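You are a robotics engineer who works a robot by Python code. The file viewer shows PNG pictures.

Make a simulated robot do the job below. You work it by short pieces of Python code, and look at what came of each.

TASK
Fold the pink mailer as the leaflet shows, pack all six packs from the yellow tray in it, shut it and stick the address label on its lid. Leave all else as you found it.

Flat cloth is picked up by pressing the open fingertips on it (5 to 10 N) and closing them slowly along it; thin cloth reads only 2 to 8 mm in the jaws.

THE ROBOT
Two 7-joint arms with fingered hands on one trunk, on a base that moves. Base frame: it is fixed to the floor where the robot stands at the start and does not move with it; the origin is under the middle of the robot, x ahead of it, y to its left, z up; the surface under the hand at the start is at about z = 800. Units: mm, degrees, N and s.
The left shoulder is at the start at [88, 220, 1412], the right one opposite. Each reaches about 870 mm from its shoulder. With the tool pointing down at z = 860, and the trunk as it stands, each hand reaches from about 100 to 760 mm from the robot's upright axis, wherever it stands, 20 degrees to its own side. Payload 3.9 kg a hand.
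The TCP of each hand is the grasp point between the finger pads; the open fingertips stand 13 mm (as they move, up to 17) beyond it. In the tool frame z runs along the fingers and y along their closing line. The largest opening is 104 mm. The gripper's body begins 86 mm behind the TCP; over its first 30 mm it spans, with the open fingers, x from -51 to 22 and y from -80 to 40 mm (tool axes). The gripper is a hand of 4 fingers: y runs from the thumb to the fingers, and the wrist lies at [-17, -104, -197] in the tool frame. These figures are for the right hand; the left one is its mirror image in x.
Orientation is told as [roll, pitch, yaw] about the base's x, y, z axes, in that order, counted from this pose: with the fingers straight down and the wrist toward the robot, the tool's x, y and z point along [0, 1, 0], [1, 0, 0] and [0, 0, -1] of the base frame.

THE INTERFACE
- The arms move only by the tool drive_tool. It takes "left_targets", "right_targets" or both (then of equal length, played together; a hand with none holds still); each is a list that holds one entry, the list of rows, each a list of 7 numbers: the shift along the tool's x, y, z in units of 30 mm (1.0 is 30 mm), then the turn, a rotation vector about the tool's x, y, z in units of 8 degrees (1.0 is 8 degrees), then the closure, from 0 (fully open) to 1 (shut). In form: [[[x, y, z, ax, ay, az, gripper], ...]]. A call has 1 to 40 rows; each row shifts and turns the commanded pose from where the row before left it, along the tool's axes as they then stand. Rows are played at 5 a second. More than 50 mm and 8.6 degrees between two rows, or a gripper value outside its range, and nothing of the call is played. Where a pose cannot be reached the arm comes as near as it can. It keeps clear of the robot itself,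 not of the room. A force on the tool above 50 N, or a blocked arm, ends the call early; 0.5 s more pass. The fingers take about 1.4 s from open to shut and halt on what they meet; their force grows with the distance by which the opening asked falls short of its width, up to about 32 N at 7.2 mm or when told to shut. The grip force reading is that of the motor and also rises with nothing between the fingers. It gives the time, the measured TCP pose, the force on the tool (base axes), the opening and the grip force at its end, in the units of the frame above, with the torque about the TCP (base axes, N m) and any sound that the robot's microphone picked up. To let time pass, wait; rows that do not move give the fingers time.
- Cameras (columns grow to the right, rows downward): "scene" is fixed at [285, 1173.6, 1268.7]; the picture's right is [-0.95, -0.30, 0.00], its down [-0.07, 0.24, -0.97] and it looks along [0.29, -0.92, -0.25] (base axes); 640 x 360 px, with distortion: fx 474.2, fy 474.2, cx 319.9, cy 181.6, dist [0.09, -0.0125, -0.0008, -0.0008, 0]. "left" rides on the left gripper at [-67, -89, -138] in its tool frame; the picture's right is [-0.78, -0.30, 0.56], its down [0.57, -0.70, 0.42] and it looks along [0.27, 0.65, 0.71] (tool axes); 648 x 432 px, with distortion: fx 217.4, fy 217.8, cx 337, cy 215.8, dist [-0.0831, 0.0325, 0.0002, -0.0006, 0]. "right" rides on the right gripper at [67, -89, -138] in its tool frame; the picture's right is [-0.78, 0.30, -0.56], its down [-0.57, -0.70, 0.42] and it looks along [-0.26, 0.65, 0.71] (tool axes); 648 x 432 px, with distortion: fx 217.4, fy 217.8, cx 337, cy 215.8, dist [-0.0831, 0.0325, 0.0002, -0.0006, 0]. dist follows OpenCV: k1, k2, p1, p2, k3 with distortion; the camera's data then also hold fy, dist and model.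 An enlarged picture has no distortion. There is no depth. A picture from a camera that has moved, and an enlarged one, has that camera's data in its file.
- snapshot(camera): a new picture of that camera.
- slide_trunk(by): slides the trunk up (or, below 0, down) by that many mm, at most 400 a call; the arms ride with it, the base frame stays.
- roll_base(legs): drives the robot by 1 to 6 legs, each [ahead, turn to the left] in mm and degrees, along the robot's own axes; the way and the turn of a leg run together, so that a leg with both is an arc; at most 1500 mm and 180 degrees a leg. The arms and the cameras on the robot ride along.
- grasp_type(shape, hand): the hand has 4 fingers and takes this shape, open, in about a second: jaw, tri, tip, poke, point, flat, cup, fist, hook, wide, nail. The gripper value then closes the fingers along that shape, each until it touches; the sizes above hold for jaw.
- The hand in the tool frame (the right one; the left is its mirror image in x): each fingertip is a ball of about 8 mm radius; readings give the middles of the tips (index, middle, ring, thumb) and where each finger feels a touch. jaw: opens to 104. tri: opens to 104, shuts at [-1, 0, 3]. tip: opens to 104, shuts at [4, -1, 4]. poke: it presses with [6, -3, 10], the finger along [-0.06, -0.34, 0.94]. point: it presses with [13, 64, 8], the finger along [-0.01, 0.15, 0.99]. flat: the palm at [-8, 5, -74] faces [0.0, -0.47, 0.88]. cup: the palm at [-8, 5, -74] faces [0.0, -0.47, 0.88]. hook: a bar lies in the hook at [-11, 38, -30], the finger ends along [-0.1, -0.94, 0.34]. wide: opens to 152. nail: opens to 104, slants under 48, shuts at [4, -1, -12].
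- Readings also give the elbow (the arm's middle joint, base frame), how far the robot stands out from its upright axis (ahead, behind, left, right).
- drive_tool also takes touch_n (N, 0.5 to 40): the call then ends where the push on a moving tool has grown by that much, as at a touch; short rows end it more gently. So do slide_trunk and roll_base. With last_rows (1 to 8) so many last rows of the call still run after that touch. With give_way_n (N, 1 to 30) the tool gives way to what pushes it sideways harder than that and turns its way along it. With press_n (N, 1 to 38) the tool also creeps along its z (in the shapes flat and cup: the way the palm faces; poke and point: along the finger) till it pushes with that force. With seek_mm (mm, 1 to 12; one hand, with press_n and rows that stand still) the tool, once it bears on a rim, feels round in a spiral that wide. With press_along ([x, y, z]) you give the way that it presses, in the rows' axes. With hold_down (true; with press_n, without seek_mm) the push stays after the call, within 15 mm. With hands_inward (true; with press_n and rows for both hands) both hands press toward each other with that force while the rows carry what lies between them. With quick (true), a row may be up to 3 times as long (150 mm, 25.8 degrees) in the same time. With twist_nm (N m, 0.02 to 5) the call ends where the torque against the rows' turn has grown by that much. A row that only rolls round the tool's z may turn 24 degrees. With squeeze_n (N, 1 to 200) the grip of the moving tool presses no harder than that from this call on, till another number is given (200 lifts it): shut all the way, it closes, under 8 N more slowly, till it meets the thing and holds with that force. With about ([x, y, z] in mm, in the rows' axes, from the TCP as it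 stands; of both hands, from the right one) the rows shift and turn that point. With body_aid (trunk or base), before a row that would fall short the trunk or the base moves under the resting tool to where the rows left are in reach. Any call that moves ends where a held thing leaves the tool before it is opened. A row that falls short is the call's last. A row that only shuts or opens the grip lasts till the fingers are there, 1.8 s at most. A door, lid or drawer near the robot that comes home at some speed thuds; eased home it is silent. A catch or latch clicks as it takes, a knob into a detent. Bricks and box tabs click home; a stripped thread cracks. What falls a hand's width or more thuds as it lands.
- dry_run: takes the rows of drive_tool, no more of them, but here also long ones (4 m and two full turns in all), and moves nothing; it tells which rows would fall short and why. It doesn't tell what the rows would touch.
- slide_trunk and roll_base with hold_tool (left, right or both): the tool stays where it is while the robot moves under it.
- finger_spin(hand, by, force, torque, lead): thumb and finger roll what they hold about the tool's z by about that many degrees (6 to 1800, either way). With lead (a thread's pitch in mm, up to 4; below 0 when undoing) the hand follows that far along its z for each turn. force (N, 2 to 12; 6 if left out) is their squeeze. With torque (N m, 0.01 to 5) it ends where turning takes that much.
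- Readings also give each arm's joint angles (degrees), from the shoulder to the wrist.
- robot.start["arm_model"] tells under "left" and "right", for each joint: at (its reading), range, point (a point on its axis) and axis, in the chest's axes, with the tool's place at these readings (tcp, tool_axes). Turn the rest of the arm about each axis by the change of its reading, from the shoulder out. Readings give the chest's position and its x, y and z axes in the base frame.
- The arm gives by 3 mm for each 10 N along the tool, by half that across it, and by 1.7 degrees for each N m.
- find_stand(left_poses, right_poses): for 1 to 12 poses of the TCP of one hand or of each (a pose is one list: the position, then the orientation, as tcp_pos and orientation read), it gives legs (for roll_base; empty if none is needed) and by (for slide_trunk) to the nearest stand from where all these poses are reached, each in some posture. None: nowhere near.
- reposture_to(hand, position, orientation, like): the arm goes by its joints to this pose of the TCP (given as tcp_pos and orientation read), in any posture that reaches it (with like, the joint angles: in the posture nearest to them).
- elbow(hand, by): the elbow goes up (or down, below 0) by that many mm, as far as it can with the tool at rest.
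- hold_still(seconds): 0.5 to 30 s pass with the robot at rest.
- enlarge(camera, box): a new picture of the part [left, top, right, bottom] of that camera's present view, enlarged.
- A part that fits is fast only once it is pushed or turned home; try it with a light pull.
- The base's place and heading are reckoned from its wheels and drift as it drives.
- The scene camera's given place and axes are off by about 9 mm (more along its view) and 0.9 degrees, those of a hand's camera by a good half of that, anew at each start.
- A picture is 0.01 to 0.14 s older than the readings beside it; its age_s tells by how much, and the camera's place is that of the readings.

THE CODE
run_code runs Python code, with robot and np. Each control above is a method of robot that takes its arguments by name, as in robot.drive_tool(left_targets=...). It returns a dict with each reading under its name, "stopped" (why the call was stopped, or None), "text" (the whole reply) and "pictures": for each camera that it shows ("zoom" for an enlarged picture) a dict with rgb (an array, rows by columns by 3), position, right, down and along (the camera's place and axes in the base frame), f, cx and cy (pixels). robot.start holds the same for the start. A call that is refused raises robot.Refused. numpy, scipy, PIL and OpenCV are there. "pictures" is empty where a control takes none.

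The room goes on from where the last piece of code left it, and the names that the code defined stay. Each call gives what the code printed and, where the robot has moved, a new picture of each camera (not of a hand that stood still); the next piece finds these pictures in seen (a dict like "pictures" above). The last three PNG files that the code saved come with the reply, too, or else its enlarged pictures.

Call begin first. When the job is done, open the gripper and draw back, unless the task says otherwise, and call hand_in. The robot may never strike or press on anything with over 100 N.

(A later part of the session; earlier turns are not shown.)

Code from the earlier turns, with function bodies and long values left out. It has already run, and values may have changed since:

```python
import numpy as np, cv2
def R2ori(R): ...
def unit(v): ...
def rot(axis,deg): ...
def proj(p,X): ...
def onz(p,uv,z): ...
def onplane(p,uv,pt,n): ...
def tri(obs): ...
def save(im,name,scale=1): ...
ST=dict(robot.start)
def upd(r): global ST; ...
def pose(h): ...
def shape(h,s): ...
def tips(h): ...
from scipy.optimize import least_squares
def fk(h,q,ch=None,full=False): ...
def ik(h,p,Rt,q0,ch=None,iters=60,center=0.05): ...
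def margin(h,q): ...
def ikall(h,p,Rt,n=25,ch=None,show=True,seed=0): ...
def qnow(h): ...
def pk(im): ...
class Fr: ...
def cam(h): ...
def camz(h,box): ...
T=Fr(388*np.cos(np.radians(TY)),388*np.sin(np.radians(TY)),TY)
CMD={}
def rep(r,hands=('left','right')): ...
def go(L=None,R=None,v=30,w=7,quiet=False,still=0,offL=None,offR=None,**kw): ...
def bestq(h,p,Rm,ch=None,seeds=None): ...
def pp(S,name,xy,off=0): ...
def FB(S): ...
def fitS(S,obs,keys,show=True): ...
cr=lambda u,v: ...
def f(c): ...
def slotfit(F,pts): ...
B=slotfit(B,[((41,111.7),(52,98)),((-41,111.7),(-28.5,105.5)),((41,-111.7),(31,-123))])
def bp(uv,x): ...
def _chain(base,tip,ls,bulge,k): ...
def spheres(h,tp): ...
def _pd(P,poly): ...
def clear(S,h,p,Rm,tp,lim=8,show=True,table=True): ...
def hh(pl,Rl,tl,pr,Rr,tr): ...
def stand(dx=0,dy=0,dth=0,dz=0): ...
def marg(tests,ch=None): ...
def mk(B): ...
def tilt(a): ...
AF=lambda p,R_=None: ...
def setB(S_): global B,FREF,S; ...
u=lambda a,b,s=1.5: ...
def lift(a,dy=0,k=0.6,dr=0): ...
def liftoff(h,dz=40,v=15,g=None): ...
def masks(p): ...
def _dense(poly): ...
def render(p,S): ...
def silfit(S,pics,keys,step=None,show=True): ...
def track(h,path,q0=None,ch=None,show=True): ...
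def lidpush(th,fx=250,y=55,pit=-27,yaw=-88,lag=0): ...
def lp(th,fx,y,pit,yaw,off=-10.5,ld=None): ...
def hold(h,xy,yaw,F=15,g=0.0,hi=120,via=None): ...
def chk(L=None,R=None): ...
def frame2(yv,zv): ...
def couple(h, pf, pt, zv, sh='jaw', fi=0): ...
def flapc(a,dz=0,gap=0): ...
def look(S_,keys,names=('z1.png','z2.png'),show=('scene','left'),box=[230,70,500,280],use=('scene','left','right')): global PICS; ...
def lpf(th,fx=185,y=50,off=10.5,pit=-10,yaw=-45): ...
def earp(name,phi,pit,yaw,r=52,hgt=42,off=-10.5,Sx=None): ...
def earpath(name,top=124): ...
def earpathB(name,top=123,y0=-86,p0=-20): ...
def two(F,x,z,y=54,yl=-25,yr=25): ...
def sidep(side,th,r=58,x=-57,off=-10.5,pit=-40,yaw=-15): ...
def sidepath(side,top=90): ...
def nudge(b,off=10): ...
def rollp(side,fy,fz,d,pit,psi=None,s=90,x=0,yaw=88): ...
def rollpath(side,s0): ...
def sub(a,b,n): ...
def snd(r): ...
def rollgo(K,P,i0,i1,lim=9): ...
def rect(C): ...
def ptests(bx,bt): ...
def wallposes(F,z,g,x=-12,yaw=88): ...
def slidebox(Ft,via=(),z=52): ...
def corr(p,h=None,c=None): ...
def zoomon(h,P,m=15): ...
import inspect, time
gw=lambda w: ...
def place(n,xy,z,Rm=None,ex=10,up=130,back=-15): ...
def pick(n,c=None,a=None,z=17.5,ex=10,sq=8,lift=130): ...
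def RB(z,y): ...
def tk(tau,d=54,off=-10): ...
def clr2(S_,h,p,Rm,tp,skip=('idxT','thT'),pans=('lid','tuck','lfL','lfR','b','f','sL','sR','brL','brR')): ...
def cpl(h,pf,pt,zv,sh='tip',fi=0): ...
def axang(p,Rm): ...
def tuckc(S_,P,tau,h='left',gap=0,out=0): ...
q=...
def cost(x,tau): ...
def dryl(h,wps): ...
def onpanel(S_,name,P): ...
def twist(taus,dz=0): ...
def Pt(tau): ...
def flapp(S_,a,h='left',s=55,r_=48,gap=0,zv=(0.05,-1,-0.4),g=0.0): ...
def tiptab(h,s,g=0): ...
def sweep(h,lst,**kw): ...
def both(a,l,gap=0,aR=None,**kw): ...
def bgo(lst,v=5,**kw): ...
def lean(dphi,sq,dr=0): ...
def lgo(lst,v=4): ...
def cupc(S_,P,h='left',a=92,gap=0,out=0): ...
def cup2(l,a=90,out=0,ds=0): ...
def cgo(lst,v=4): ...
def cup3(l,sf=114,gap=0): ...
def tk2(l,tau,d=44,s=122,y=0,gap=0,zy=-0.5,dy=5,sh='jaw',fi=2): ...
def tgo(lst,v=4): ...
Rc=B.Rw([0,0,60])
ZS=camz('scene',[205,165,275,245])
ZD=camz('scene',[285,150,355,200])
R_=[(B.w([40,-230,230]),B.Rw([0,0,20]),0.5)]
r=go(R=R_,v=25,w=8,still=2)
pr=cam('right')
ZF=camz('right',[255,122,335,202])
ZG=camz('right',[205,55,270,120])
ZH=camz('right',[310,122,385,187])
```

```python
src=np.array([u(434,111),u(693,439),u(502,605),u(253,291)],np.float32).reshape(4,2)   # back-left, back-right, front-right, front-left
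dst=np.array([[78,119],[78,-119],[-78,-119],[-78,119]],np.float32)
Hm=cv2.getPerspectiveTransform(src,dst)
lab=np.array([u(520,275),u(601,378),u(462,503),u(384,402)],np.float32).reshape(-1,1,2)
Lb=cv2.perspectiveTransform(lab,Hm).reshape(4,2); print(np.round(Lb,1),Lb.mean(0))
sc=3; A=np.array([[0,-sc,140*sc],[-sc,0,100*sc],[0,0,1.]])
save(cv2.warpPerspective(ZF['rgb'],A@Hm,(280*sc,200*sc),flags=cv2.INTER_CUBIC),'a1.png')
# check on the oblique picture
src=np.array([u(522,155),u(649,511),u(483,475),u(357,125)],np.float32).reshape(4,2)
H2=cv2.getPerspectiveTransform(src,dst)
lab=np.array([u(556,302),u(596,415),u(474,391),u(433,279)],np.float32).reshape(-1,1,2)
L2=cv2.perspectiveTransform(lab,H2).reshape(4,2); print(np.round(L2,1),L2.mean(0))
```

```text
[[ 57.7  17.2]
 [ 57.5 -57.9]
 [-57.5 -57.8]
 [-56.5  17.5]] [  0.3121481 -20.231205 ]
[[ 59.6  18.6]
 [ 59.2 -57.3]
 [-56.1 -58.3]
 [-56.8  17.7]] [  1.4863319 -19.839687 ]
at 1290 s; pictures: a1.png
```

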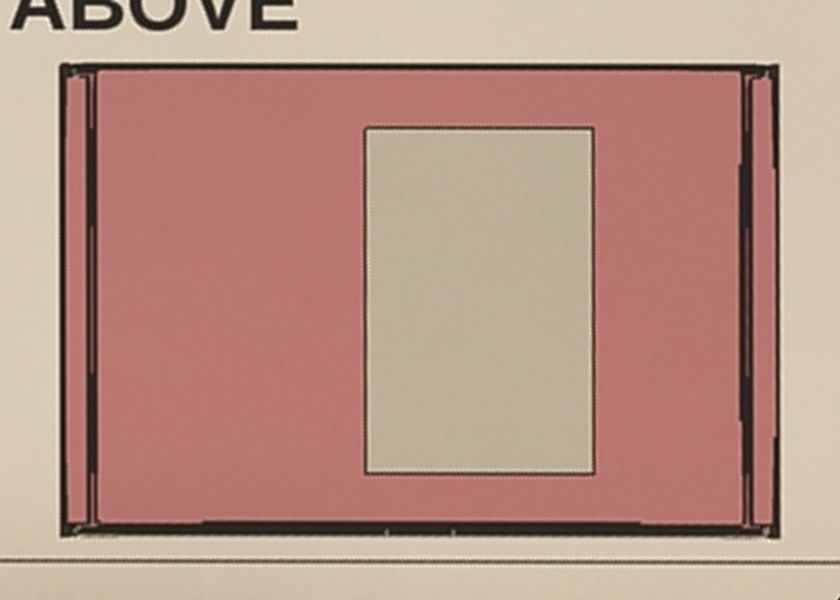

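```python
print([l for l in r['text'].split('\n') if l.startswith(('robot x','stands','trunk','chest'))])
print([k for k in ST.keys()])
ZD2=camz('right',[405,285,500,390]); save(ZD2,'a1.png',1.5)
ZD=camz('scene',[285,150,355,200]); save(ZD,'a2.png',1.5)
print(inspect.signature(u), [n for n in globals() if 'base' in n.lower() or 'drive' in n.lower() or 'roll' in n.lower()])
```

```text
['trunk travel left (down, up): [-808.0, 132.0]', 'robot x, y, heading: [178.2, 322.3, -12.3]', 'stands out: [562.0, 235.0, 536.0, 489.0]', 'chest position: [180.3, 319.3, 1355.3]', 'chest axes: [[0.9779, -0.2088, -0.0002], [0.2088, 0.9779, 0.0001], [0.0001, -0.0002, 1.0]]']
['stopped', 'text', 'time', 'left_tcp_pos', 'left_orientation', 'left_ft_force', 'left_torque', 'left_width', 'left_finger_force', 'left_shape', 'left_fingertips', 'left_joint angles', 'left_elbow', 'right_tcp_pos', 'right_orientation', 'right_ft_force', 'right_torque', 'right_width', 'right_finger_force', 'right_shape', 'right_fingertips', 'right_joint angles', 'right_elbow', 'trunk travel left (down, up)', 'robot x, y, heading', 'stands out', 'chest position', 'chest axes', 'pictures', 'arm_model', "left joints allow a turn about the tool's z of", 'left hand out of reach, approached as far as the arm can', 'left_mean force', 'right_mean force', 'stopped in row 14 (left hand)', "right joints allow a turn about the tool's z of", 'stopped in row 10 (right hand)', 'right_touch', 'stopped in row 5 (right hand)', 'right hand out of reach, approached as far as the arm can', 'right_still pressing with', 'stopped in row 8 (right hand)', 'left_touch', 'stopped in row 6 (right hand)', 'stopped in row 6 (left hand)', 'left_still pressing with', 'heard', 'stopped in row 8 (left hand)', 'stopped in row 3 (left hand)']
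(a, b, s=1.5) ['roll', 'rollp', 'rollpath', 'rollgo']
at 1290 s; pictures: a1.png, a2.png
```

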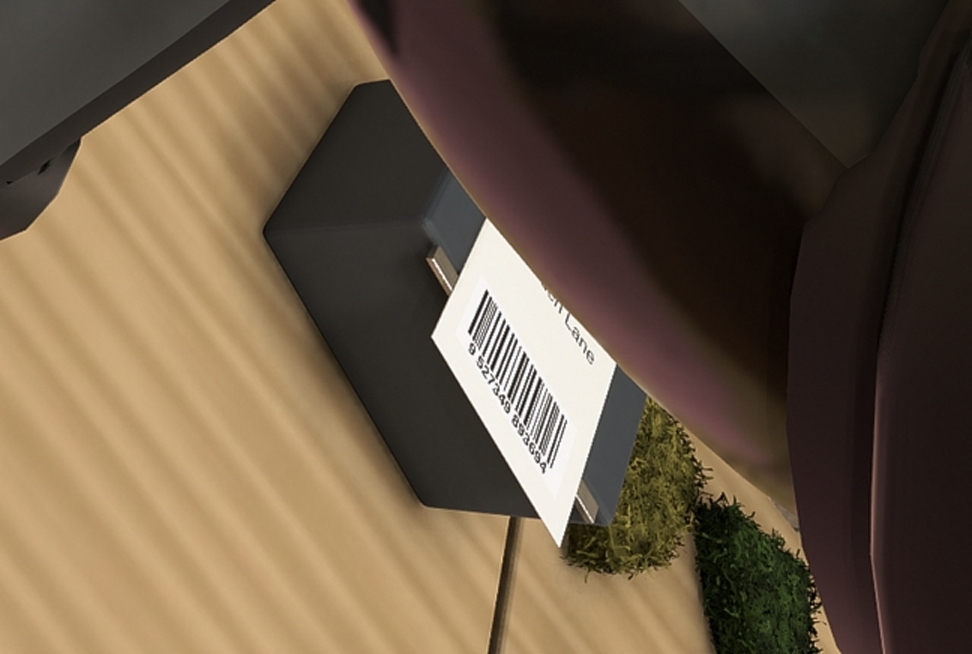

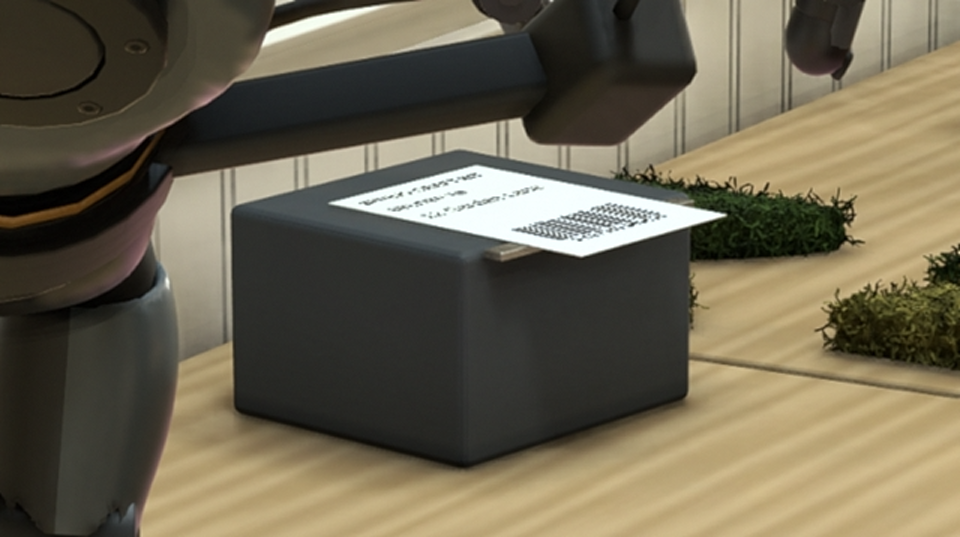

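```python
for nm,a,b in (('lab FL',(432,337),(582,257)),('lab FR',(559,549),(727,214)),('metal L',(427,260),(502,254)),('bottom FL',(263,233),(465,467)),('bottom FR',(422,503),(688,399))):
    X,e=tri([(ZD2,u(*a)),(ZD,u(*b))]); print(nm,np.round(T.l(X),1),e)
for zz in (70,75):
    print(zz,np.round(T.l(onz(ZD,[u(582,257),u(727,214),u(471,165),u(329,203)],800+zz)),1).tolist())
print(np.round(T.l(onz(ZD,[u(465,467),u(688,399),u(235,411)],800)),1).tolist(), np.round(T.l(onz(ZD2,[u(263,233),u(422,503),u(357,85)],800)),1).tolist())
pr=cam('right')
# base outline from an earlier right-hand picture
pl=cam('left'); save(pl,'a1.png',1.5)
```

```text
lab FL [ 405.9 -199.7   77.6] [0.3, 0.3]
lab FR [ 389.3 -270.9   78.8] [0.2, 0.2]
metal L [ 429.6 -190.6   77.2] [0.7, 0.7]
bottom FL [ 443.4 -188.4    4.1] [0.1, 0.1]
bottom FR [ 419.1 -299.4    3.9] [1.0, 1.0]
70 [[419.9, -226.1, 70.0], [405.6, -303.3, 70.0], [519.5, -326.2, 70.0], [533.5, -251.9, 70.0]]
75 [[410.3, -208.5, 75.0], [396.2, -284.8, 75.0], [508.7, -307.4, 75.0], [522.5, -233.9, 75.0]]
[[450.2, -200.4, 0.0], [424.1, -310.9, 0.0], [554.2, -221.7, 0.0]] [[447.4, -192.1, 0.0], [423.6, -304.1, 0.0], [551.4, -213.3, 0.0]]
at 1290 s; pictures: a1.png
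```

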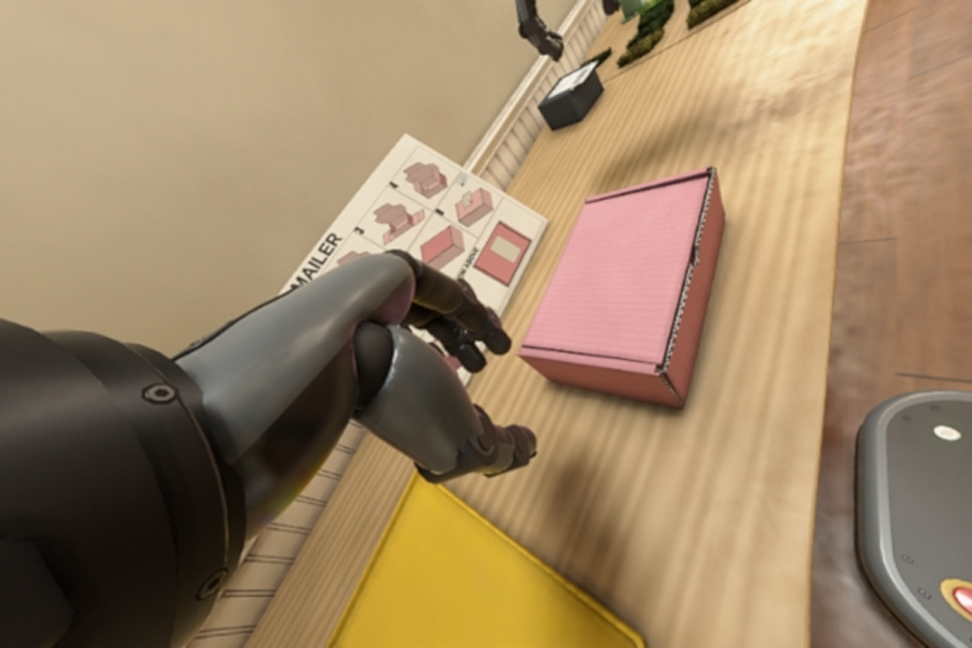

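```python
for z in (120,200):
    print(z,np.round(T.l(onz(pl,[u(857,480),u(868,560),u(880,400),u(960,392)],z))[:,:2]-[-283,353]).tolist())
def pinchR(yaw,tilt=0,F=T):
    # thumb on top, fingers below; tilt>0: tool z points down
    z=rot([0,0,1],yaw)@[np.cos(np.radians(tilt)),0,-np.sin(np.radians(tilt))]; y=unit(np.array([0,0,-1.])+z*z[2]); return F.R@np.c_[np.cross(y,z),y,z]
SEEDS=([20,50,-50,95,30,-40,20],[30,40,-60,80,80,-50,-60],[10,30,-50,90,-15,-50,65],[10,40,-40,90,0,30,0],[20,20,-20,70,100,-20,100],[20,20,-20,70,-90,20,-100],[20,20,-20,70,40,-20,140],[20,20,-20,70,140,20,40])
def mq(h,p,Rm,ch):
    q=bestq(h,p,Rm,ch,SEEDS); return None if q is None else (int(margin(h,q)),np.round(q).astype(int).tolist())
Pl=T.w([411,-242,76])
for dx,dy,dz in ((-20,-330,0),(-50,-330,-80),(-50,-400,-80)):
    ch=stand(dx,dy,0,dz); print('stand',dx,dy,dz)
    for yaw in (-12.5,15):
        print('  R label',yaw,mq('right',Pl,pinchR(yaw,8),ch))
    for bx,bt in ((169,341),(260,120),(260,0),(300,-20)):
        print('  box',bx,bt,[mq('right',T.w([bx-48,bt-20,105]),pinchR(y,22),ch) for y in (0,27)],mq('left',T.w([bx+40,bt-20,90]),T.Rw([0,0,-80]),ch))
```

```text
120 [[233.0, -34.0], [221.0, 105.0], [204.0, -218.0], [114.0, -261.0]]
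200 [[237.0, -15.0], [226.0, 113.0], [210.0, -184.0], [127.0, -224.0]]
stand -20 -330 0
  R label -12.5 (60, [45, 38, -85, 63, 5, -38, -77])
  R label 15 (59, [41, 46, -82, 61, -1, -10, -94])
  box 169 341 [None, (6, [59, -16, -103, 63, 27, -62, -90])] (63, [44, 68, -84, 69, -36, 47, 73])
  box 260 120 [(37, [54, 15, -96, 88, 20, -74, -75]), (46, [50, 27, -94, 97, 16, -58, -101])] (58, [50, 36, -64, 71, 94, -48, -53])
  box 260 0 [(39, [42, 36, -89, 104, 11, -71, -83]), (34, [63, 47, -112, 109, 10, -45, -85])] (43, [55, 21, -68, 62, 87, -45, -43])
  box 300 -20 [(43, [44, 37, -87, 100, 15, -66, -86]), (39, [51, 49, -96, 105, 17, -44, -104])] (25, [63, 2, -56, 28, 91, -51, -62])
stand -50 -330 -80
  R label -12.5 (67, [49, 44, -79, 73, 15, -45, -89])
  R label 15 (56, [53, 55, -90, 74, 19, -15, -104])
  box 169 341 [None, (12, [73, -10, -98, 75, 38, -66, -90])] (62, [52, 73, -84, 73, -38, 52, 81])
  box 260 120 [(39, [82, 19, -107, 99, 42, -67, -63]), (38, [61, 32, -92, 106, 28, -61, -102])] (58, [55, 38, -58, 73, 94, -56, -49])
  box 260 0 [(31, [55, 41, -89, 113, 24, -75, -82]), (31, [70, 52, -91, 105, -132, 46, 60])] (46, [60, 23, -62, 65, 87, -53, -40])
  box 300 -20 [(35, [56, 43, -87, 108, 27, -70, -87]), (38, [71, 53, -92, 98, -125, 41, 51])] (30, [68, 7, -55, 35, 90, -57, -55])
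stand -50 -400 -80
  R label -12.5 (60, [54, 37, -85, 71, 16, -49, -83])
  R label 15 (58, [54, 48, -88, 75, 18, -23, -103])
  box 169 341 [None, None] (54, [48, 73, -80, 63, -36, 61, 73])
  box 260 120 [(29, [71, 7, -95, 83, 38, -75, -74]), (42, [69, 19, -96, 95, 33, -61, -97])] (55, [51, 44, -54, 73, 98, -60, -57])
  box 260 0 [(39, [64, 29, -95, 105, 30, -75, -75]), (32, [58, 41, -91, 112, 26, -59, -104])] (55, [57, 32, -60, 71, 91, -55, -44])
  box 300 -20 [(43, [63, 31, -91, 100, 31, -72, -81]), (37, [61, 43, -91, 107, 31, -54, -108])] (43, [62, 20, -56, 50, 91, -59, -54])
at 1290 s; pictures: none, as the robot has not moved
```

```python
for dth,adv,dz in ((-30,0,-120),(-30,0,-220),(-35,70,-120),(-45,100,-120),(-60,150,-120)):
    d=adv*np.array([np.cos(np.radians(dth)),np.sin(np.radians(dth))])
    ch=stand(d[0],d[1],dth,dz); print('stand',dth,adv,dz,np.round(d),[mq('right',Pl,pinchR(y,8),ch) for y in (-12.5,0)])
for dx,dy,dth,dz in ((0,0,0,0),(0,0,20,0),(-80,0,15,0),(-100,0,25,-60),(-120,0,0,-60)):
    ch=stand(dx,dy,dth,dz); print('box',dx,dy,dth,dz,[mq('right',B.w([-48,-20,105]),pinchR(y,22,B),ch) for y in (0,12)],mq('left',B.w([40,-20,90]),B.Rw([0,0,-80]),ch))
```

```text
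stand -30 0 -120 [ 0. -0.] [None, None]
stand -30 0 -220 [ 0. -0.] [(17, [80, 7, 128, 20, 110, 35, -54]), None]
stand -35 70 -120 [ 57. -40.] [(36, [73, 24, -105, 46, 67, -14, -135]), (22, [59, 2, 2, 25, 33, -42, 143])]
stand -45 100 -120 [ 71. -71.] [(17, [74, 5, -99, 32, 79, -18, -155]), None]
stand -60 150 -120 [  75. -130.] [None, None]
box 0 0 0 0 [(29, [29, 35, -91, 115, -3, -82, -80]), (25, [28, 41, -91, 118, -5, -74, -91])] (49, [35, 31, -62, 95, 60, -49, -24])
box 0 0 20 0 [(19, [15, 51, -83, 124, -10, -85, -70]), (17, [13, 57, -83, 127, -13, -75, -79])] (31, [57, 9, -79, 72, 79, -44, -35])
box -80 0 15 0 [(27, [30, 50, -85, 117, 3, -77, -73]), (24, [27, 55, -84, 119, 0, -68, -83])] (22, [61, -1, -69, 45, 89, -49, -53])
box -100 0 25 -60 [(12, [28, 67, -79, 131, 9, -80, -68]), (10, [24, 72, -78, 133, 5, -70, -78])] None
box -120 0 0 -60 [(31, [51, 39, -90, 112, 19, -76, -81]), (28, [49, 44, -89, 115, 18, -68, -93])] (49, [58, 27, -65, 71, 86, -50, -37])
at 1290 s; pictures: none, as the robot has not moved
```

```python
for dth,adv,dz in ((-25,100,-120),(-30,100,-120),(-30,130,-100),(-35,120,-100),(-40,140,-100)):
    d=adv*np.array([np.cos(np.radians(dth)),np.sin(np.radians(dth))])
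    ch=stand(d[0],d[1],dth,dz); print('stand',dth,adv,dz,np.round(d),[mq('right',Pl,pinchR(y,8),ch) for y in (-12.5,0)],mq('right',Pl+T.R@[-110,25,60],pinchR(-12.5,8),ch))
ps=cam('scene'); save(camz('scene',[330,180,600,360]),'a1.png',1.5)
for px in ((403,290),(430,290),(470,230)):
    print(px,np.round(T.l(onplane(ps,[px],T.w([50,0,0]),T.R[:,0])),0))
```

```text
stand -25 100 -120 [ 91. -42.] [(54, [61, 52, -92, 73, 32, -20, -110]), (48, [52, 49, -72, 50, -66, 22, -37])] (41, [58, 76, -77, 94, -122, 27, 41])
stand -30 100 -120 [ 87. -50.] [(51, [65, 43, -96, 67, 37, -19, -114]), (40, [57, 40, -74, 43, -65, 23, -40])] (42, [65, 67, -82, 90, -122, 27, 41])
stand -30 130 -100 [113. -65.] [(54, [60, 45, -92, 72, 26, -21, -108]), (49, [54, 44, -76, 51, -70, 19, -34])] (36, [55, 70, -89, 107, 15, -31, -99])
stand -35 120 -100 [ 98. -69.] [(50, [65, 34, -97, 63, 34, -19, -112]), (37, [69, 33, -110, 47, -11, 10, -66])] (42, [62, 60, -93, 101, 19, -31, -102])
stand -40 140 -100 [107. -90.] [(49, [67, 27, -98, 61, 34, -21, -113]), (35, [61, 25, -79, 38, -68, 22, -38])] (43, [65, 53, -95, 101, 19, -33, -102])
(403, 290) [[  50.   11. -178.]]
(430, 290) [[  50. -267. -305.]]
(470, 230) [[  50. -847. -278.]]
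at 1290 s; pictures: a1.png
```

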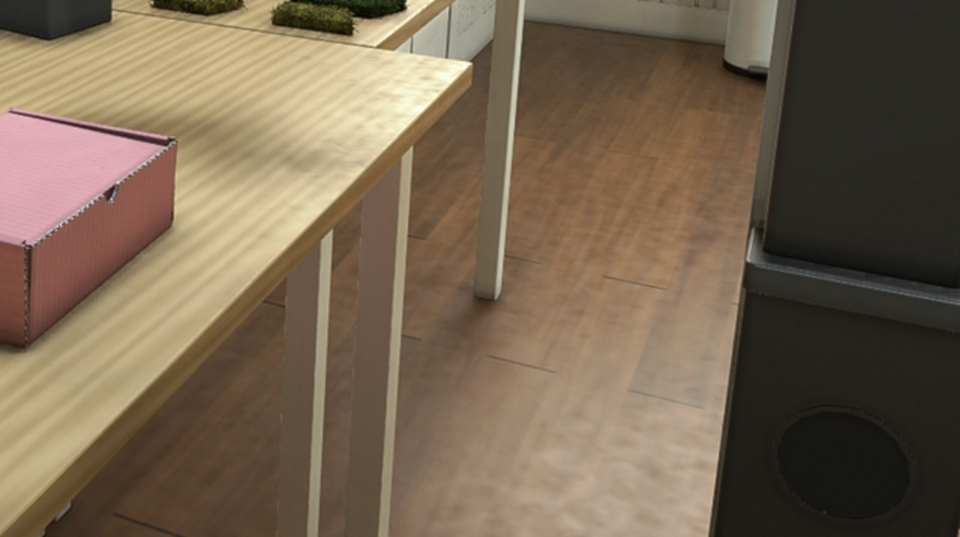

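```python
CMD.clear()
L=[(B.w([0,210,300]),B.Rw([0,0,-40]),0.5)]; R_=[(B.w([60,-260,330]),B.Rw([0,-20,20]),0.5)]
chk(L=L,R=R_); r=go(L=L,R=R_,v=25,w=8,still=1)
print(np.round(T.l(ST['left_elbow'])))
q=bestq('left',L[0][0],L[0][1]); print(np.round(q),np.round(T.l(fk('left',q,None,True)[2][3])))
sols=ikall('left',L[0][0],L[0][1],n=20)
```

```text
Traceback (most recent call last):
  File "code185", line 3, in <module>
    chk(L=L,R=R_); r=go(L=L,R=R_,v=25,w=8,still=1)
    ~~~^^^^^^^^^^
  File "code51", line 8, in chk
    if not t.startswith('every'): raise Exception(t.split('\n')[0])
                                  ^^^^^^^^^^^^^^^^^^^^^^^^^^^^^^^^^
Exception: left hand would fall short: row 1 (row 1: joint 3, 5 at its end (1 is at the shoulder); short by 98.0 mm and 9.0 degrees; another posture of the arm reaches the last pose; with body_aid the robot looks for a place from which the rows are in reach)
at 1290 s; pictures: scene
```

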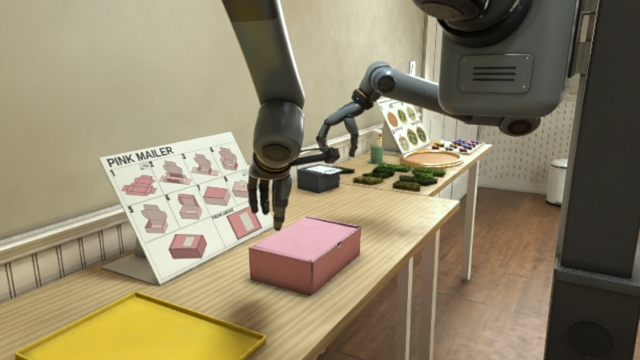

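```python
tgt=(B.w([40,250,290]),B.Rw([0,-15,-35]))
sols=ikall('left',*tgt,n=24)
q0=qnow('left')
for q1 in sols[:4]:
    zmin=1e9; xmax=-1e9; dev=0
    for t in np.linspace(0,1,15):
        p,Rm,pts,_=fk('left',q0+(q1-q0)*t,None,True); nm,C,rr=spheres('left',ST['left_fingertips']); W=T.l(p+C@Rm.T)
        zmin=min(zmin,(W[:,2]-rr).min()); xmax=max(xmax,(W[:,0]+rr-0.45*W[:,2]).max())
    print(np.round(q1),'zmin',round(zmin),'x-lean max',round(xmax),'elbow',np.round(T.l(pts[3])))
```

```text
[  -6   29   15  116 -118   71  146] margin 26 elbow [ 325.  668. 1106.]
    [ 47 104 -83 126 -15  -2  96] margin 18 elbow [ 404.  787. 1419.]
    [ 25 103 -59 132  17  -8  64] margin 12 elbow [ 396.  792. 1408.]
    [ -45  135   19  114 -124   -9 -125] margin 12 elbow [ 444.  710. 1514.]
    [ -7  90 -19 135  50 -22  27] margin 9 elbow [ 370.  803. 1345.]
    [ -9  37   2 135  52 -66 -10] margin 9 elbow [ 316.  696. 1123.]
    [ 117  -16  141  120  -43  -92 -122] margin 6 elbow [ 507.  301. 1431.]
[  -6.   29.   15.  116. -118.   71.  146.] zmin 173 x-lean max 128 elbow [-213.  722.  306.]
[ 47. 104. -83. 126. -15.  -2.  96.] zmin 173 x-lean max 133 elbow [-161.  855.  619.]
[ 25. 103. -59. 132.  17.  -8.  64.] zmin 173 x-lean max 129 elbow [-170.  858.  608.]
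[ -45.  135.   19.  114. -124.   -9. -125.] zmin 173 x-lean max 160 elbow [-106.  788.  714.]
at 1290 s; pictures: none, as the robot has not moved
```

```python
tgt=(B.w([0,215,215]),B.Rw([0,-5,-45]))
q1,e,a=ik('left',*tgt,[40,60,-70,110,40,-35,25]); print(np.round(q1),e,a)
zmin=1e9
for t in np.linspace(0,1,15):
    p,Rm,pts,_=fk('left',q0+(q1-q0)*t,None,True); nm,C,rr=spheres('left',ST['left_fingertips']); W=T.l(p+C@Rm.T); zmin=min(zmin,(W[:,2]-rr).min())
print(zmin,np.round(T.l(pts[3])))
assert zmin>130
r=upd(robot.reposture_to(hand='left',position=tgt[0].tolist(),orientation=[float(v) for v in R2ori(tgt[1])],like=[float(v) for v in q1])); CMD.clear(); rep(r)
r=upd(robot.slide_trunk(by=-100,hold_tool='both')); CMD.clear(); rep(r)
print(np.round(T.l(ST['left_elbow'])),np.round(T.l(ST['right_elbow'])),ST['chest position'],ST['stands out'])
```

```text
[ 25.  91. -61. 134.  45. -22.  26.] 3.2155493553843715e-13 3.1276337716927674e-14
172.77499720421747 [-146.  859.  553.]
t=1292.8
 L p [-0.0, 215.2, 214.3] o [0.0, -5.0, -45.0] F [-0.0, -0.7, 0.4] w 44.3 ff 0.2 idx [14, 188, 213] th [-22, 236, 209] q [26, 92, -62, 134, 45, -22, 27]
 R p [39.9, -229.9, 227.7] o [0.1, 0.2, 19.8] F [-0.4, -0.2, 0.6] w 51.7 ff 0.1 idx [68, -209, 224] th [7, -242, 225] q [-4, 41, -12, 129, 33, -73, 14]
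t=1295.0
 L p [-1.7, 214.8, 215.1] o [0.0, -5.1, -45.1] F [0.2, -0.8, 0.7] w 44.3 ff 0.1 idx [13, 188, 213] th [-23, 236, 209] q [36, 105, -54, 144, 72, -26, 18]
 R p [40.2, -229.8, 228.1] o [0.1, 0.2, 19.8] F [0.7, 0.1, 0.0] w 51.7 ff 0.1 idx [68, -209, 224] th [7, -242, 225] q [5, 44, -5, 136, 43, -87, 18]
[-169.  853.  527.] [-160.  -74.  249.] [180.0, 320.3, 1255.6] [562.0, 235.0, 579.0, 501.0]
at 1295 s; pictures: scene, left
```

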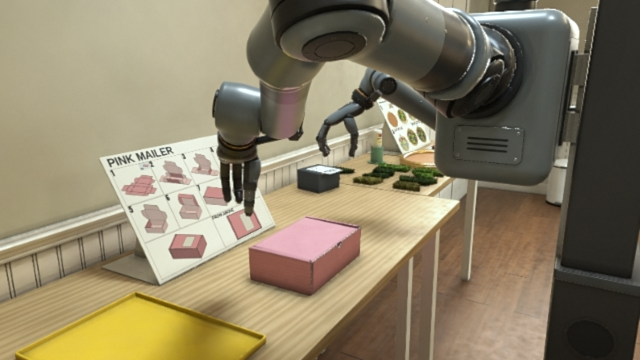

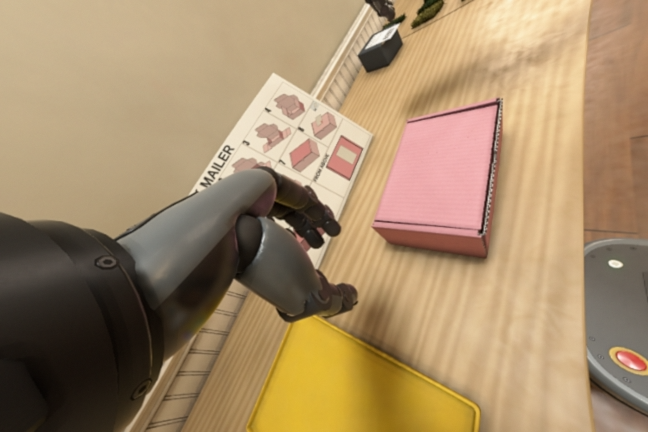

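```python
HOME=list(ST['robot x, y, heading'])
r=upd(robot.roll_base(legs=[[0,-25],[90,0]])); CMD.clear(); FREF=T; rep(r); print(ST['robot x, y, heading'],np.round(T.l([*ST['robot x, y, heading'][:2],800])))
pr=cam('right'); save(pr,'a1.png',1.5)
```

```text
t=1298.0
 L p [293.9, 310.5, 216.1] o [0.0, -5.2, -70.0] F [0.2, -0.7, 0.1] w 44.3 ff 0.2 idx [295, 280, 214] th [283, 339, 210] q [36, 105, -54, 144, 72, -26, 18]
 R p [144.1, -109.9, 229.2] o [0.1, 0.0, -5.0] F [-0.5, -0.9, 0.0] w 51.7 ff 0.1 idx [179, -102, 225] th [109, -107, 226] q [5, 44, -5, 136, 43, -87, 18]
[253.1, 266.1, -36.8] [-197.  314.    0.]
at 1298 s; pictures: scene, right, left, a1.png
```

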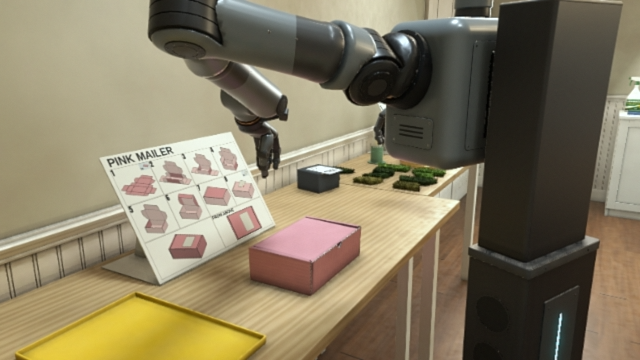

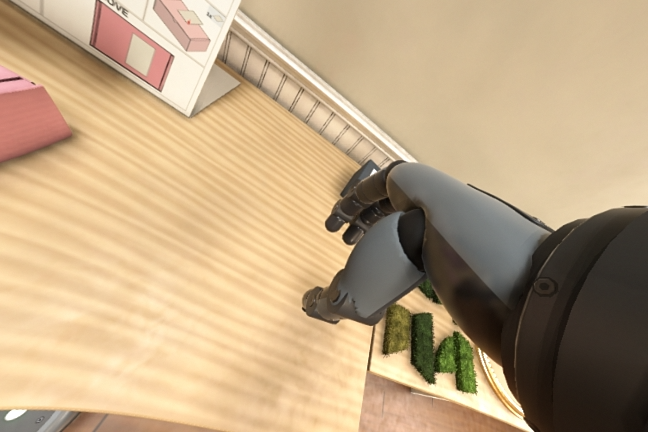

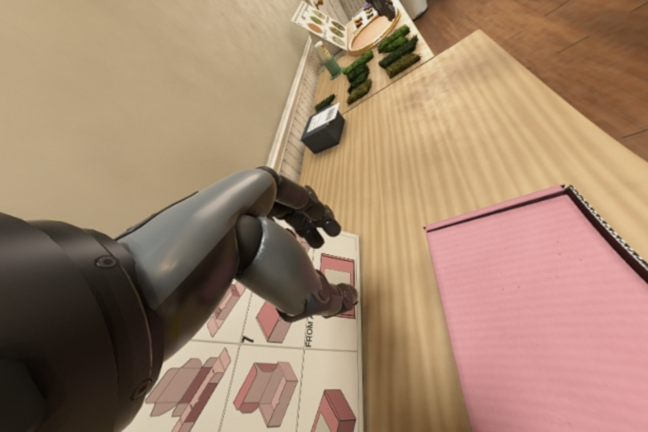

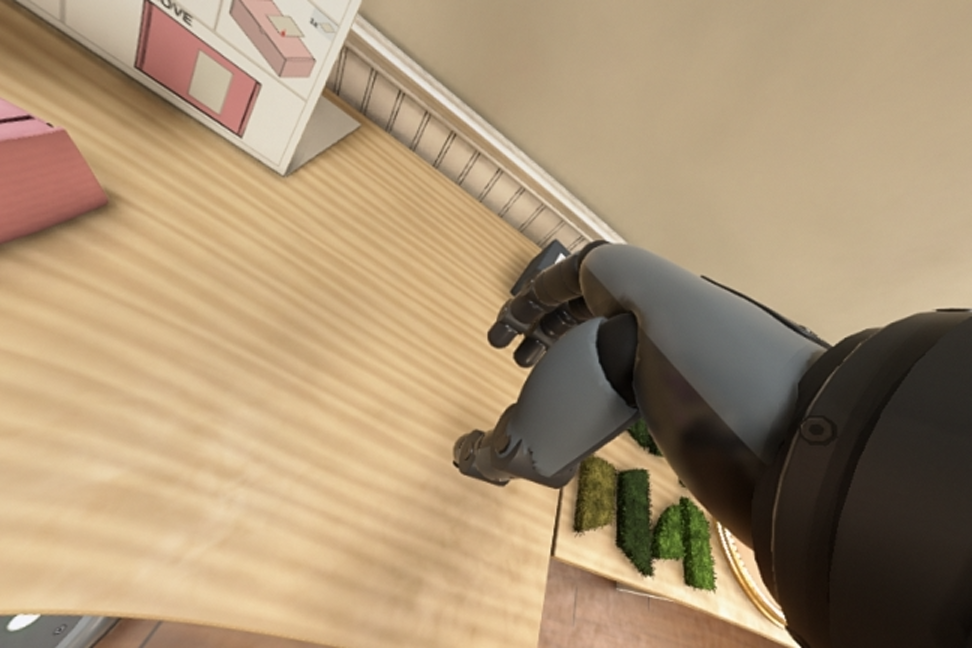

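```python
D=Fr(*T.w([400,-239.5,0])[:2],T.yaw-12.5)   # label's front edge centre
Rk=pinchR(0,0,D)
tgt=(D.w([-120,0,180]),Rk)
q1,e,a=ik('right',*tgt,[58,70,-85,100,20,-35,-100]); print(np.round(q1),e,a)
q0=qnow('right'); zmin=1e9
for t in np.linspace(0,1,15):
    p,Rm,pts,_=fk('right',q0+(q1-q0)*t,None,True); nm,C,rr=spheres('right',ST['right_fingertips']); W=T.l(p+C@Rm.T); zmin=min(zmin,(W[:,2]-rr).min())
print(zmin,np.round(T.l(pts[3])),np.round(R2ori(Rk),1))
o=track('right',[(D.w([-60,0,77]),Rk),(D.w([8,0,77]),Rk)],q1)
assert zmin>110
shape('right','tri')
r=upd(robot.reposture_to(hand='right',position=tgt[0].tolist(),orientation=[float(v) for v in R2ori(tgt[1])],like=[float(v) for v in q1])); CMD.clear(); FREF=D; rep(r)
print(np.round((D.R.T@pose('right')[1]).T,3))
pr=cam('right'); save(pr,'a1.png',1.5)
```

```text
[ 44.  79. -78. 108.   2. -26. -91.] 2.0495186137532011e-13 3.076122450685418e-14
solution.py:74: UserWarning: Gimbal lock detected. Setting third angle to zero since it is not possible to uniquely determine all angles.
116.35869508634983 [-218. -210.  425.] [-155.2   90.     0. ]
  q [ 40  57 -75  79  -7 -18 -89] marg 65 err 0 0 elbow [-327. -518.  337.]
  q [ 50  46 -82  60   1 -11 -91] marg 58 err 0 0 elbow [-260. -492.  336.]
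t=1301.6
 L p [-220.5, 514.6, 213.8] o [-0.1, -5.1, -57.5] F [-0.3, -0.9, -0.2] w 44.3 ff 0.0 idx [-212, 485, 212] th [-237, 540, 208] q [36, 105, -54, 143, 71, -26, 18]
 R p [-120.5, 0.6, 179.7] o [-156.4, 89.9, 23.8] F [-0.2, -0.6, 0.5] w 96.8 ff 0.0 idx [-118, -12, 121] th [-120, 1, 241] q [43, 79, -77, 108, 2, -26, -91]
[[ 0.003 -1.    -0.001]
 [ 0.002  0.001 -1.   ]
 [ 1.     0.003  0.002]]
at 1302 s; pictures: scene, right, a1.png
```

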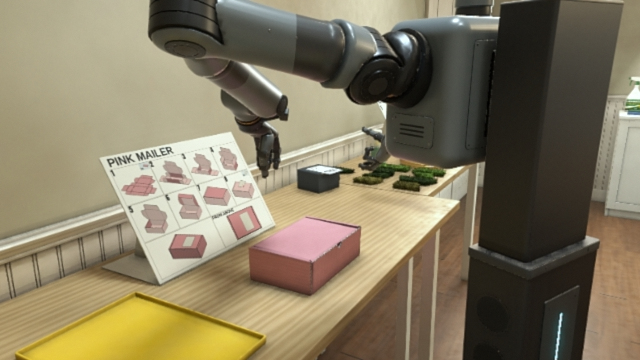

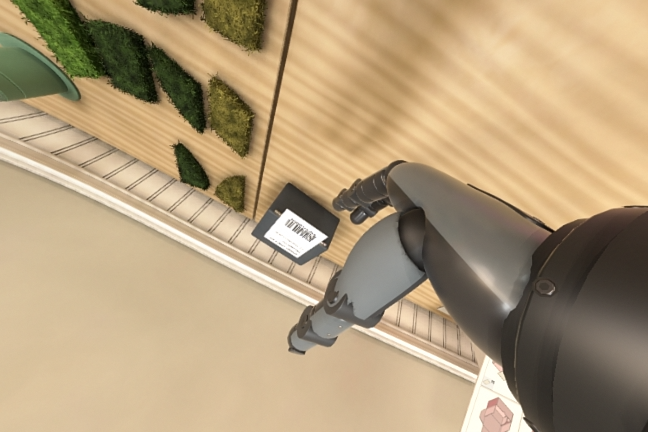

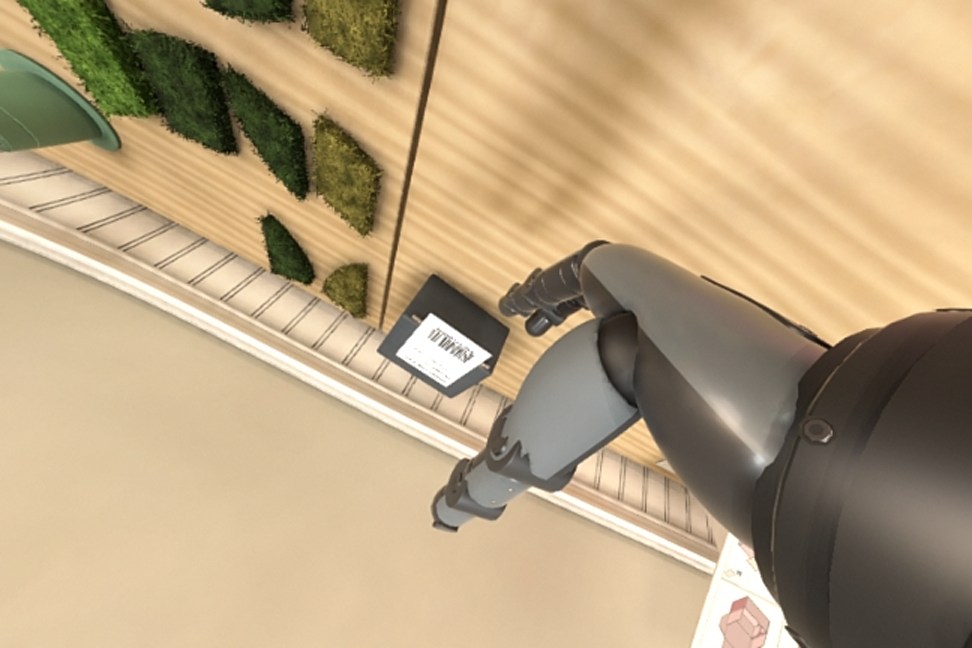

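```python
LC=[[0,37.5,76],[0,-37.5,76],[115,-37.5,76],[115,37.5,76]]
Z1=zoomon('right',D.w(LC+[[35,57,0],[35,-57,0]]),m=8); save(Z1,'a1.png',1.5)
R_=[(None,None,0.68),(D.w([-60,0,110]),Rk),(D.w([-45,0,80]),Rk)]
chk(R=R_); r=go(R=R_,v=14,still=3)
Z2=zoomon('right',D.w(LC),m=14); save(Z2,'a2.png',1.5)
print(np.round(proj(Z1,D.w(LC))*1.5).tolist(),np.round(proj(Z2,D.w(LC))*1.5).tolist())
```

```text
t=1308.8
 R p [-45.1, -0.5, 79.5] o [34.5, 89.9, -145.9] F [-0.5, -0.7, -0.2] w 34.3 ff 0.2 idx [-41, -10, 56] th [-41, 0, 105] q [42, 55, -76, 76, -4, -18, -92]
[[681.0, 452.0], [395.0, 253.0], [219.0, 448.0], [456.0, 598.0]] [[861.0, 421.0], [368.0, 113.0], [130.0, 328.0], [502.0, 538.0]]
at 1309 s; pictures: scene, right, a1.png, a2.png
```

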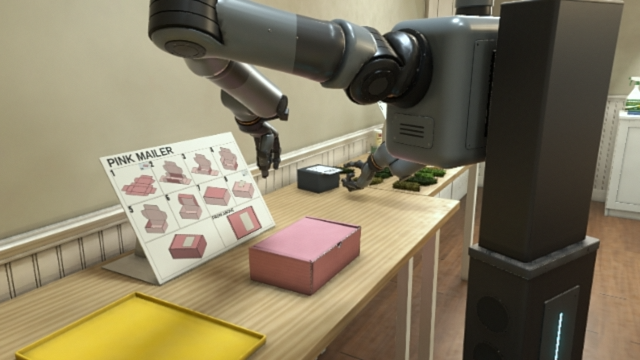

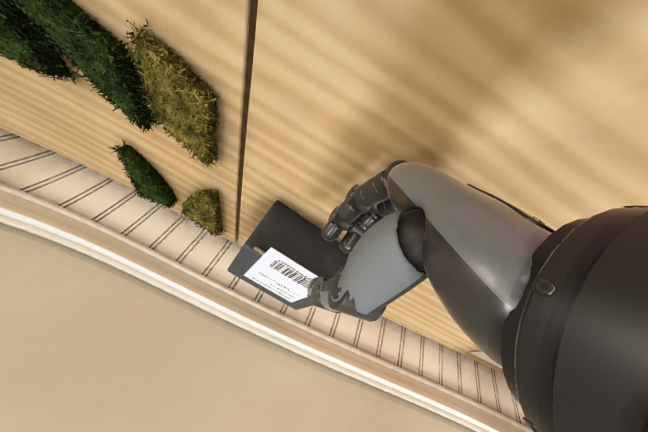

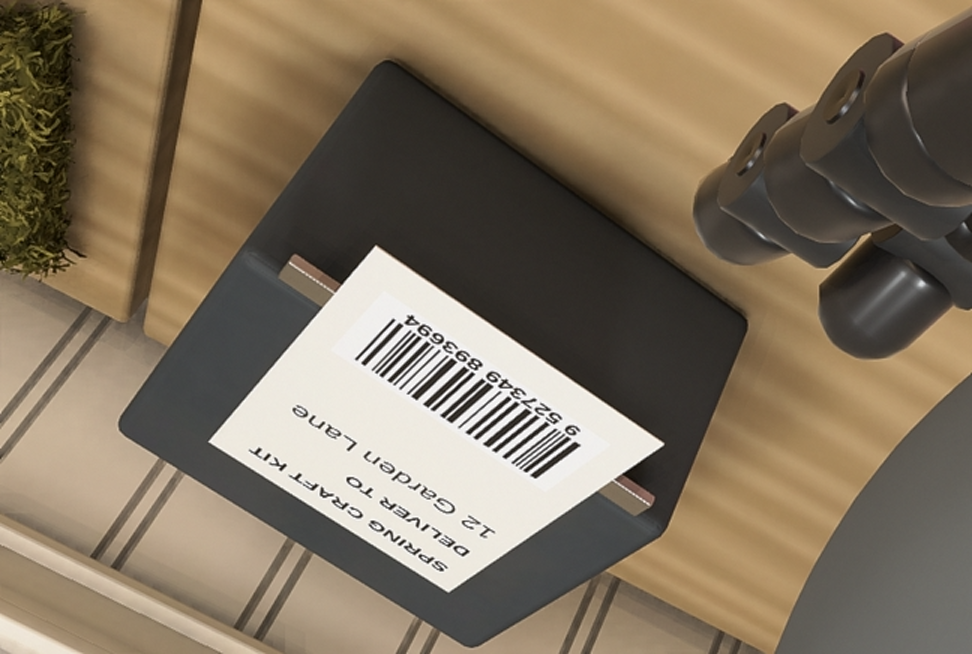

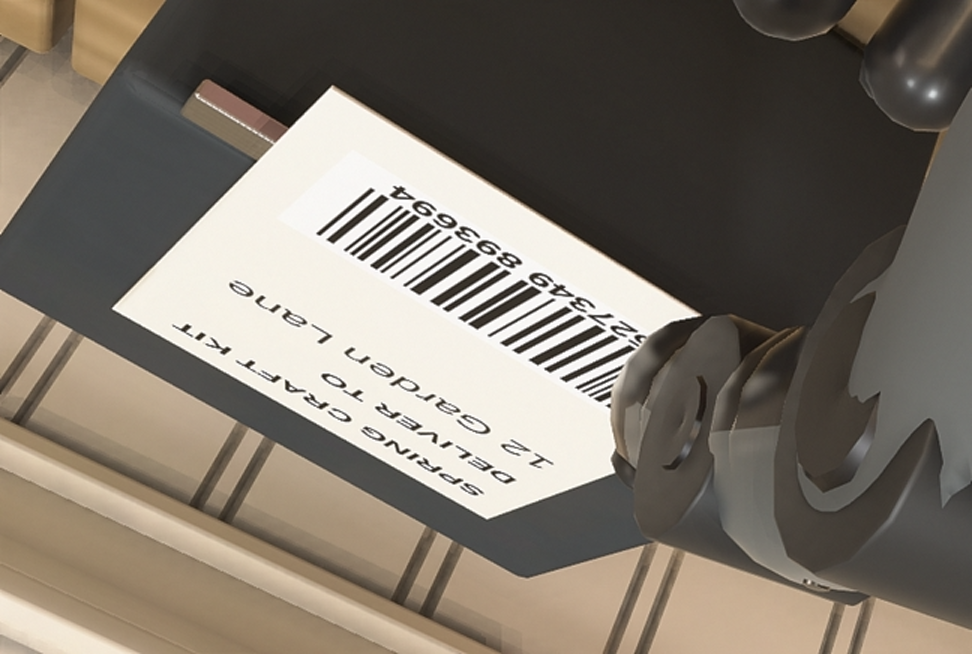

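```python
obsL=[(Z1,0,u(665,444)),(Z1,1,u(376,246)),(Z1,2,u(209,441)),(Z1,3,u(450,593)),(Z2,1,u(333,86)),(Z2,2,u(112,308)),(Z2,3,u(487,519))]
def labc(x,L_=115,W_=75):
    c=np.array([[0,W_/2,0],[0,-W_/2,0],[L_,-W_/2,0],[L_,W_/2,0]]); return c@rot([0,0,1],x[3]).T+x[:3]
def f(x,free):
    C=D.w(labc(x,*(x[4:6] if free else (115,75))))
    return np.concatenate([(proj(p,C[i])[0]-np.array(uv).ravel())*np.linalg.norm(C[i]-p['position'])/p['f'] for p,i,uv in obsL])
for free in (0,1):
    s=least_squares(f,[0,0,76,0]+([115,75] if free else []),args=(free,)); print(np.round(s.x,2),np.round(np.abs(s.fun).max(),2))
for i,(a,b) in enumerate((((376,246),(333,86)),((209,441),(112,308)),((450,593),(487,519)),((292,254),(204,79)))):
    X,e=tri([(Z1,u(*a)),(Z2,u(*b))]); print(np.round(D.l(X),1),e)
ZD=camz('scene',[290,150,390,205]); save(ZD,'a1.png',1.5); print(np.round(proj(ZD,tips('right'))*1.5).tolist())
```

```text
[ 3.23 -4.01 74.03  0.53] 1.2
[  6.46  -3.02  72.33   0.39 115.65  77.04] 0.73
[  8.6 -41.3  71.3] [0.5, 0.5]
[121.3 -40.8  72.8] [0.7, 0.7]
[123.   36.6  71.8] [0.7, 0.7]
[ 33.2 -53.6  68.4] [0.4, 0.4]
[[547.0, 284.0], [513.0, 297.0], [607.0, 247.0], [532.0, 158.0]]
at 1309 s; pictures: a1.png
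```

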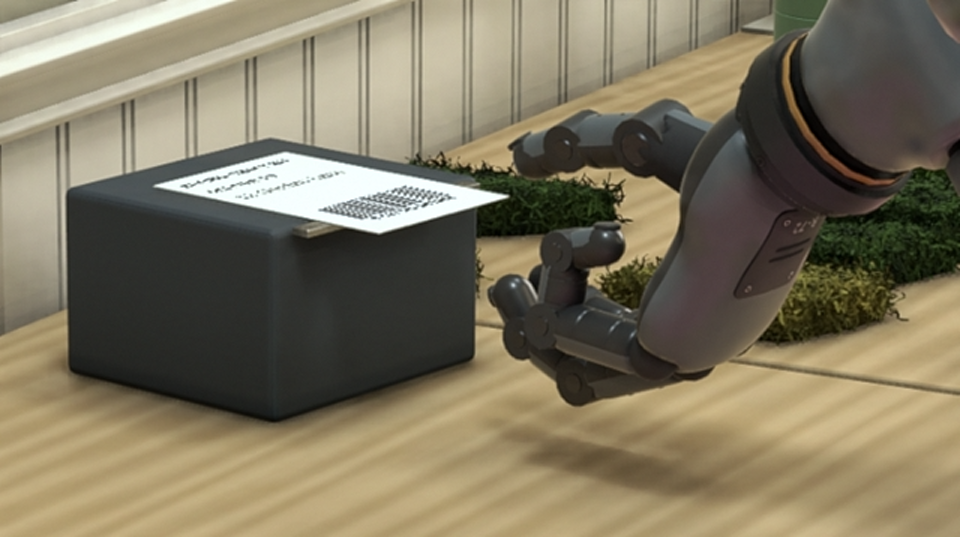

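```python
o=D.w([5,-3.5,0]); D=Fr(o[0],o[1],D.yaw+0.45); FREF=D; Rk=pinchR(0,0,D); CMD.clear()
R_=[(D.w([-25,0,73.5]),Rk,0.68),(D.w([8,0,73.5]),Rk)]
chk(R=R_); r=go(R=R_,v=5,still=2,touch_n=3)
ZD=camz('scene',[305,158,365,195]); save(ZD,'a1.png',1.5); print(np.round(proj(ZD,tips('right'))*1.5).tolist())
Z3=zoomon('right',D.w([[0,37.5,73],[0,-37.5,73],[115,-37.5,73],[115,37.5,73],[0,0,40]]),m=10); save(Z3,'a2.png',1.5)
```

```text
<string>:42: UserWarning: Gimbal lock detected. Setting third angle to zero since it is not possible to uniquely determine all angles.
t=1312.0
 R p [8.8, 0.1, 73.9] o [179.8, 90.0, 0.0] F [0.4, -0.1, -0.4] w 34.3 ff 0.1 idx [13, -10, 50] th [12, 1, 99] q [50, 44, -81, 58, 3, -10, -94]
[[475.0, 286.0], [424.0, 306.0], [560.0, 231.0], [451.0, 100.0]]
at 1312 s; pictures: scene, right, a1.png, a2.png
```

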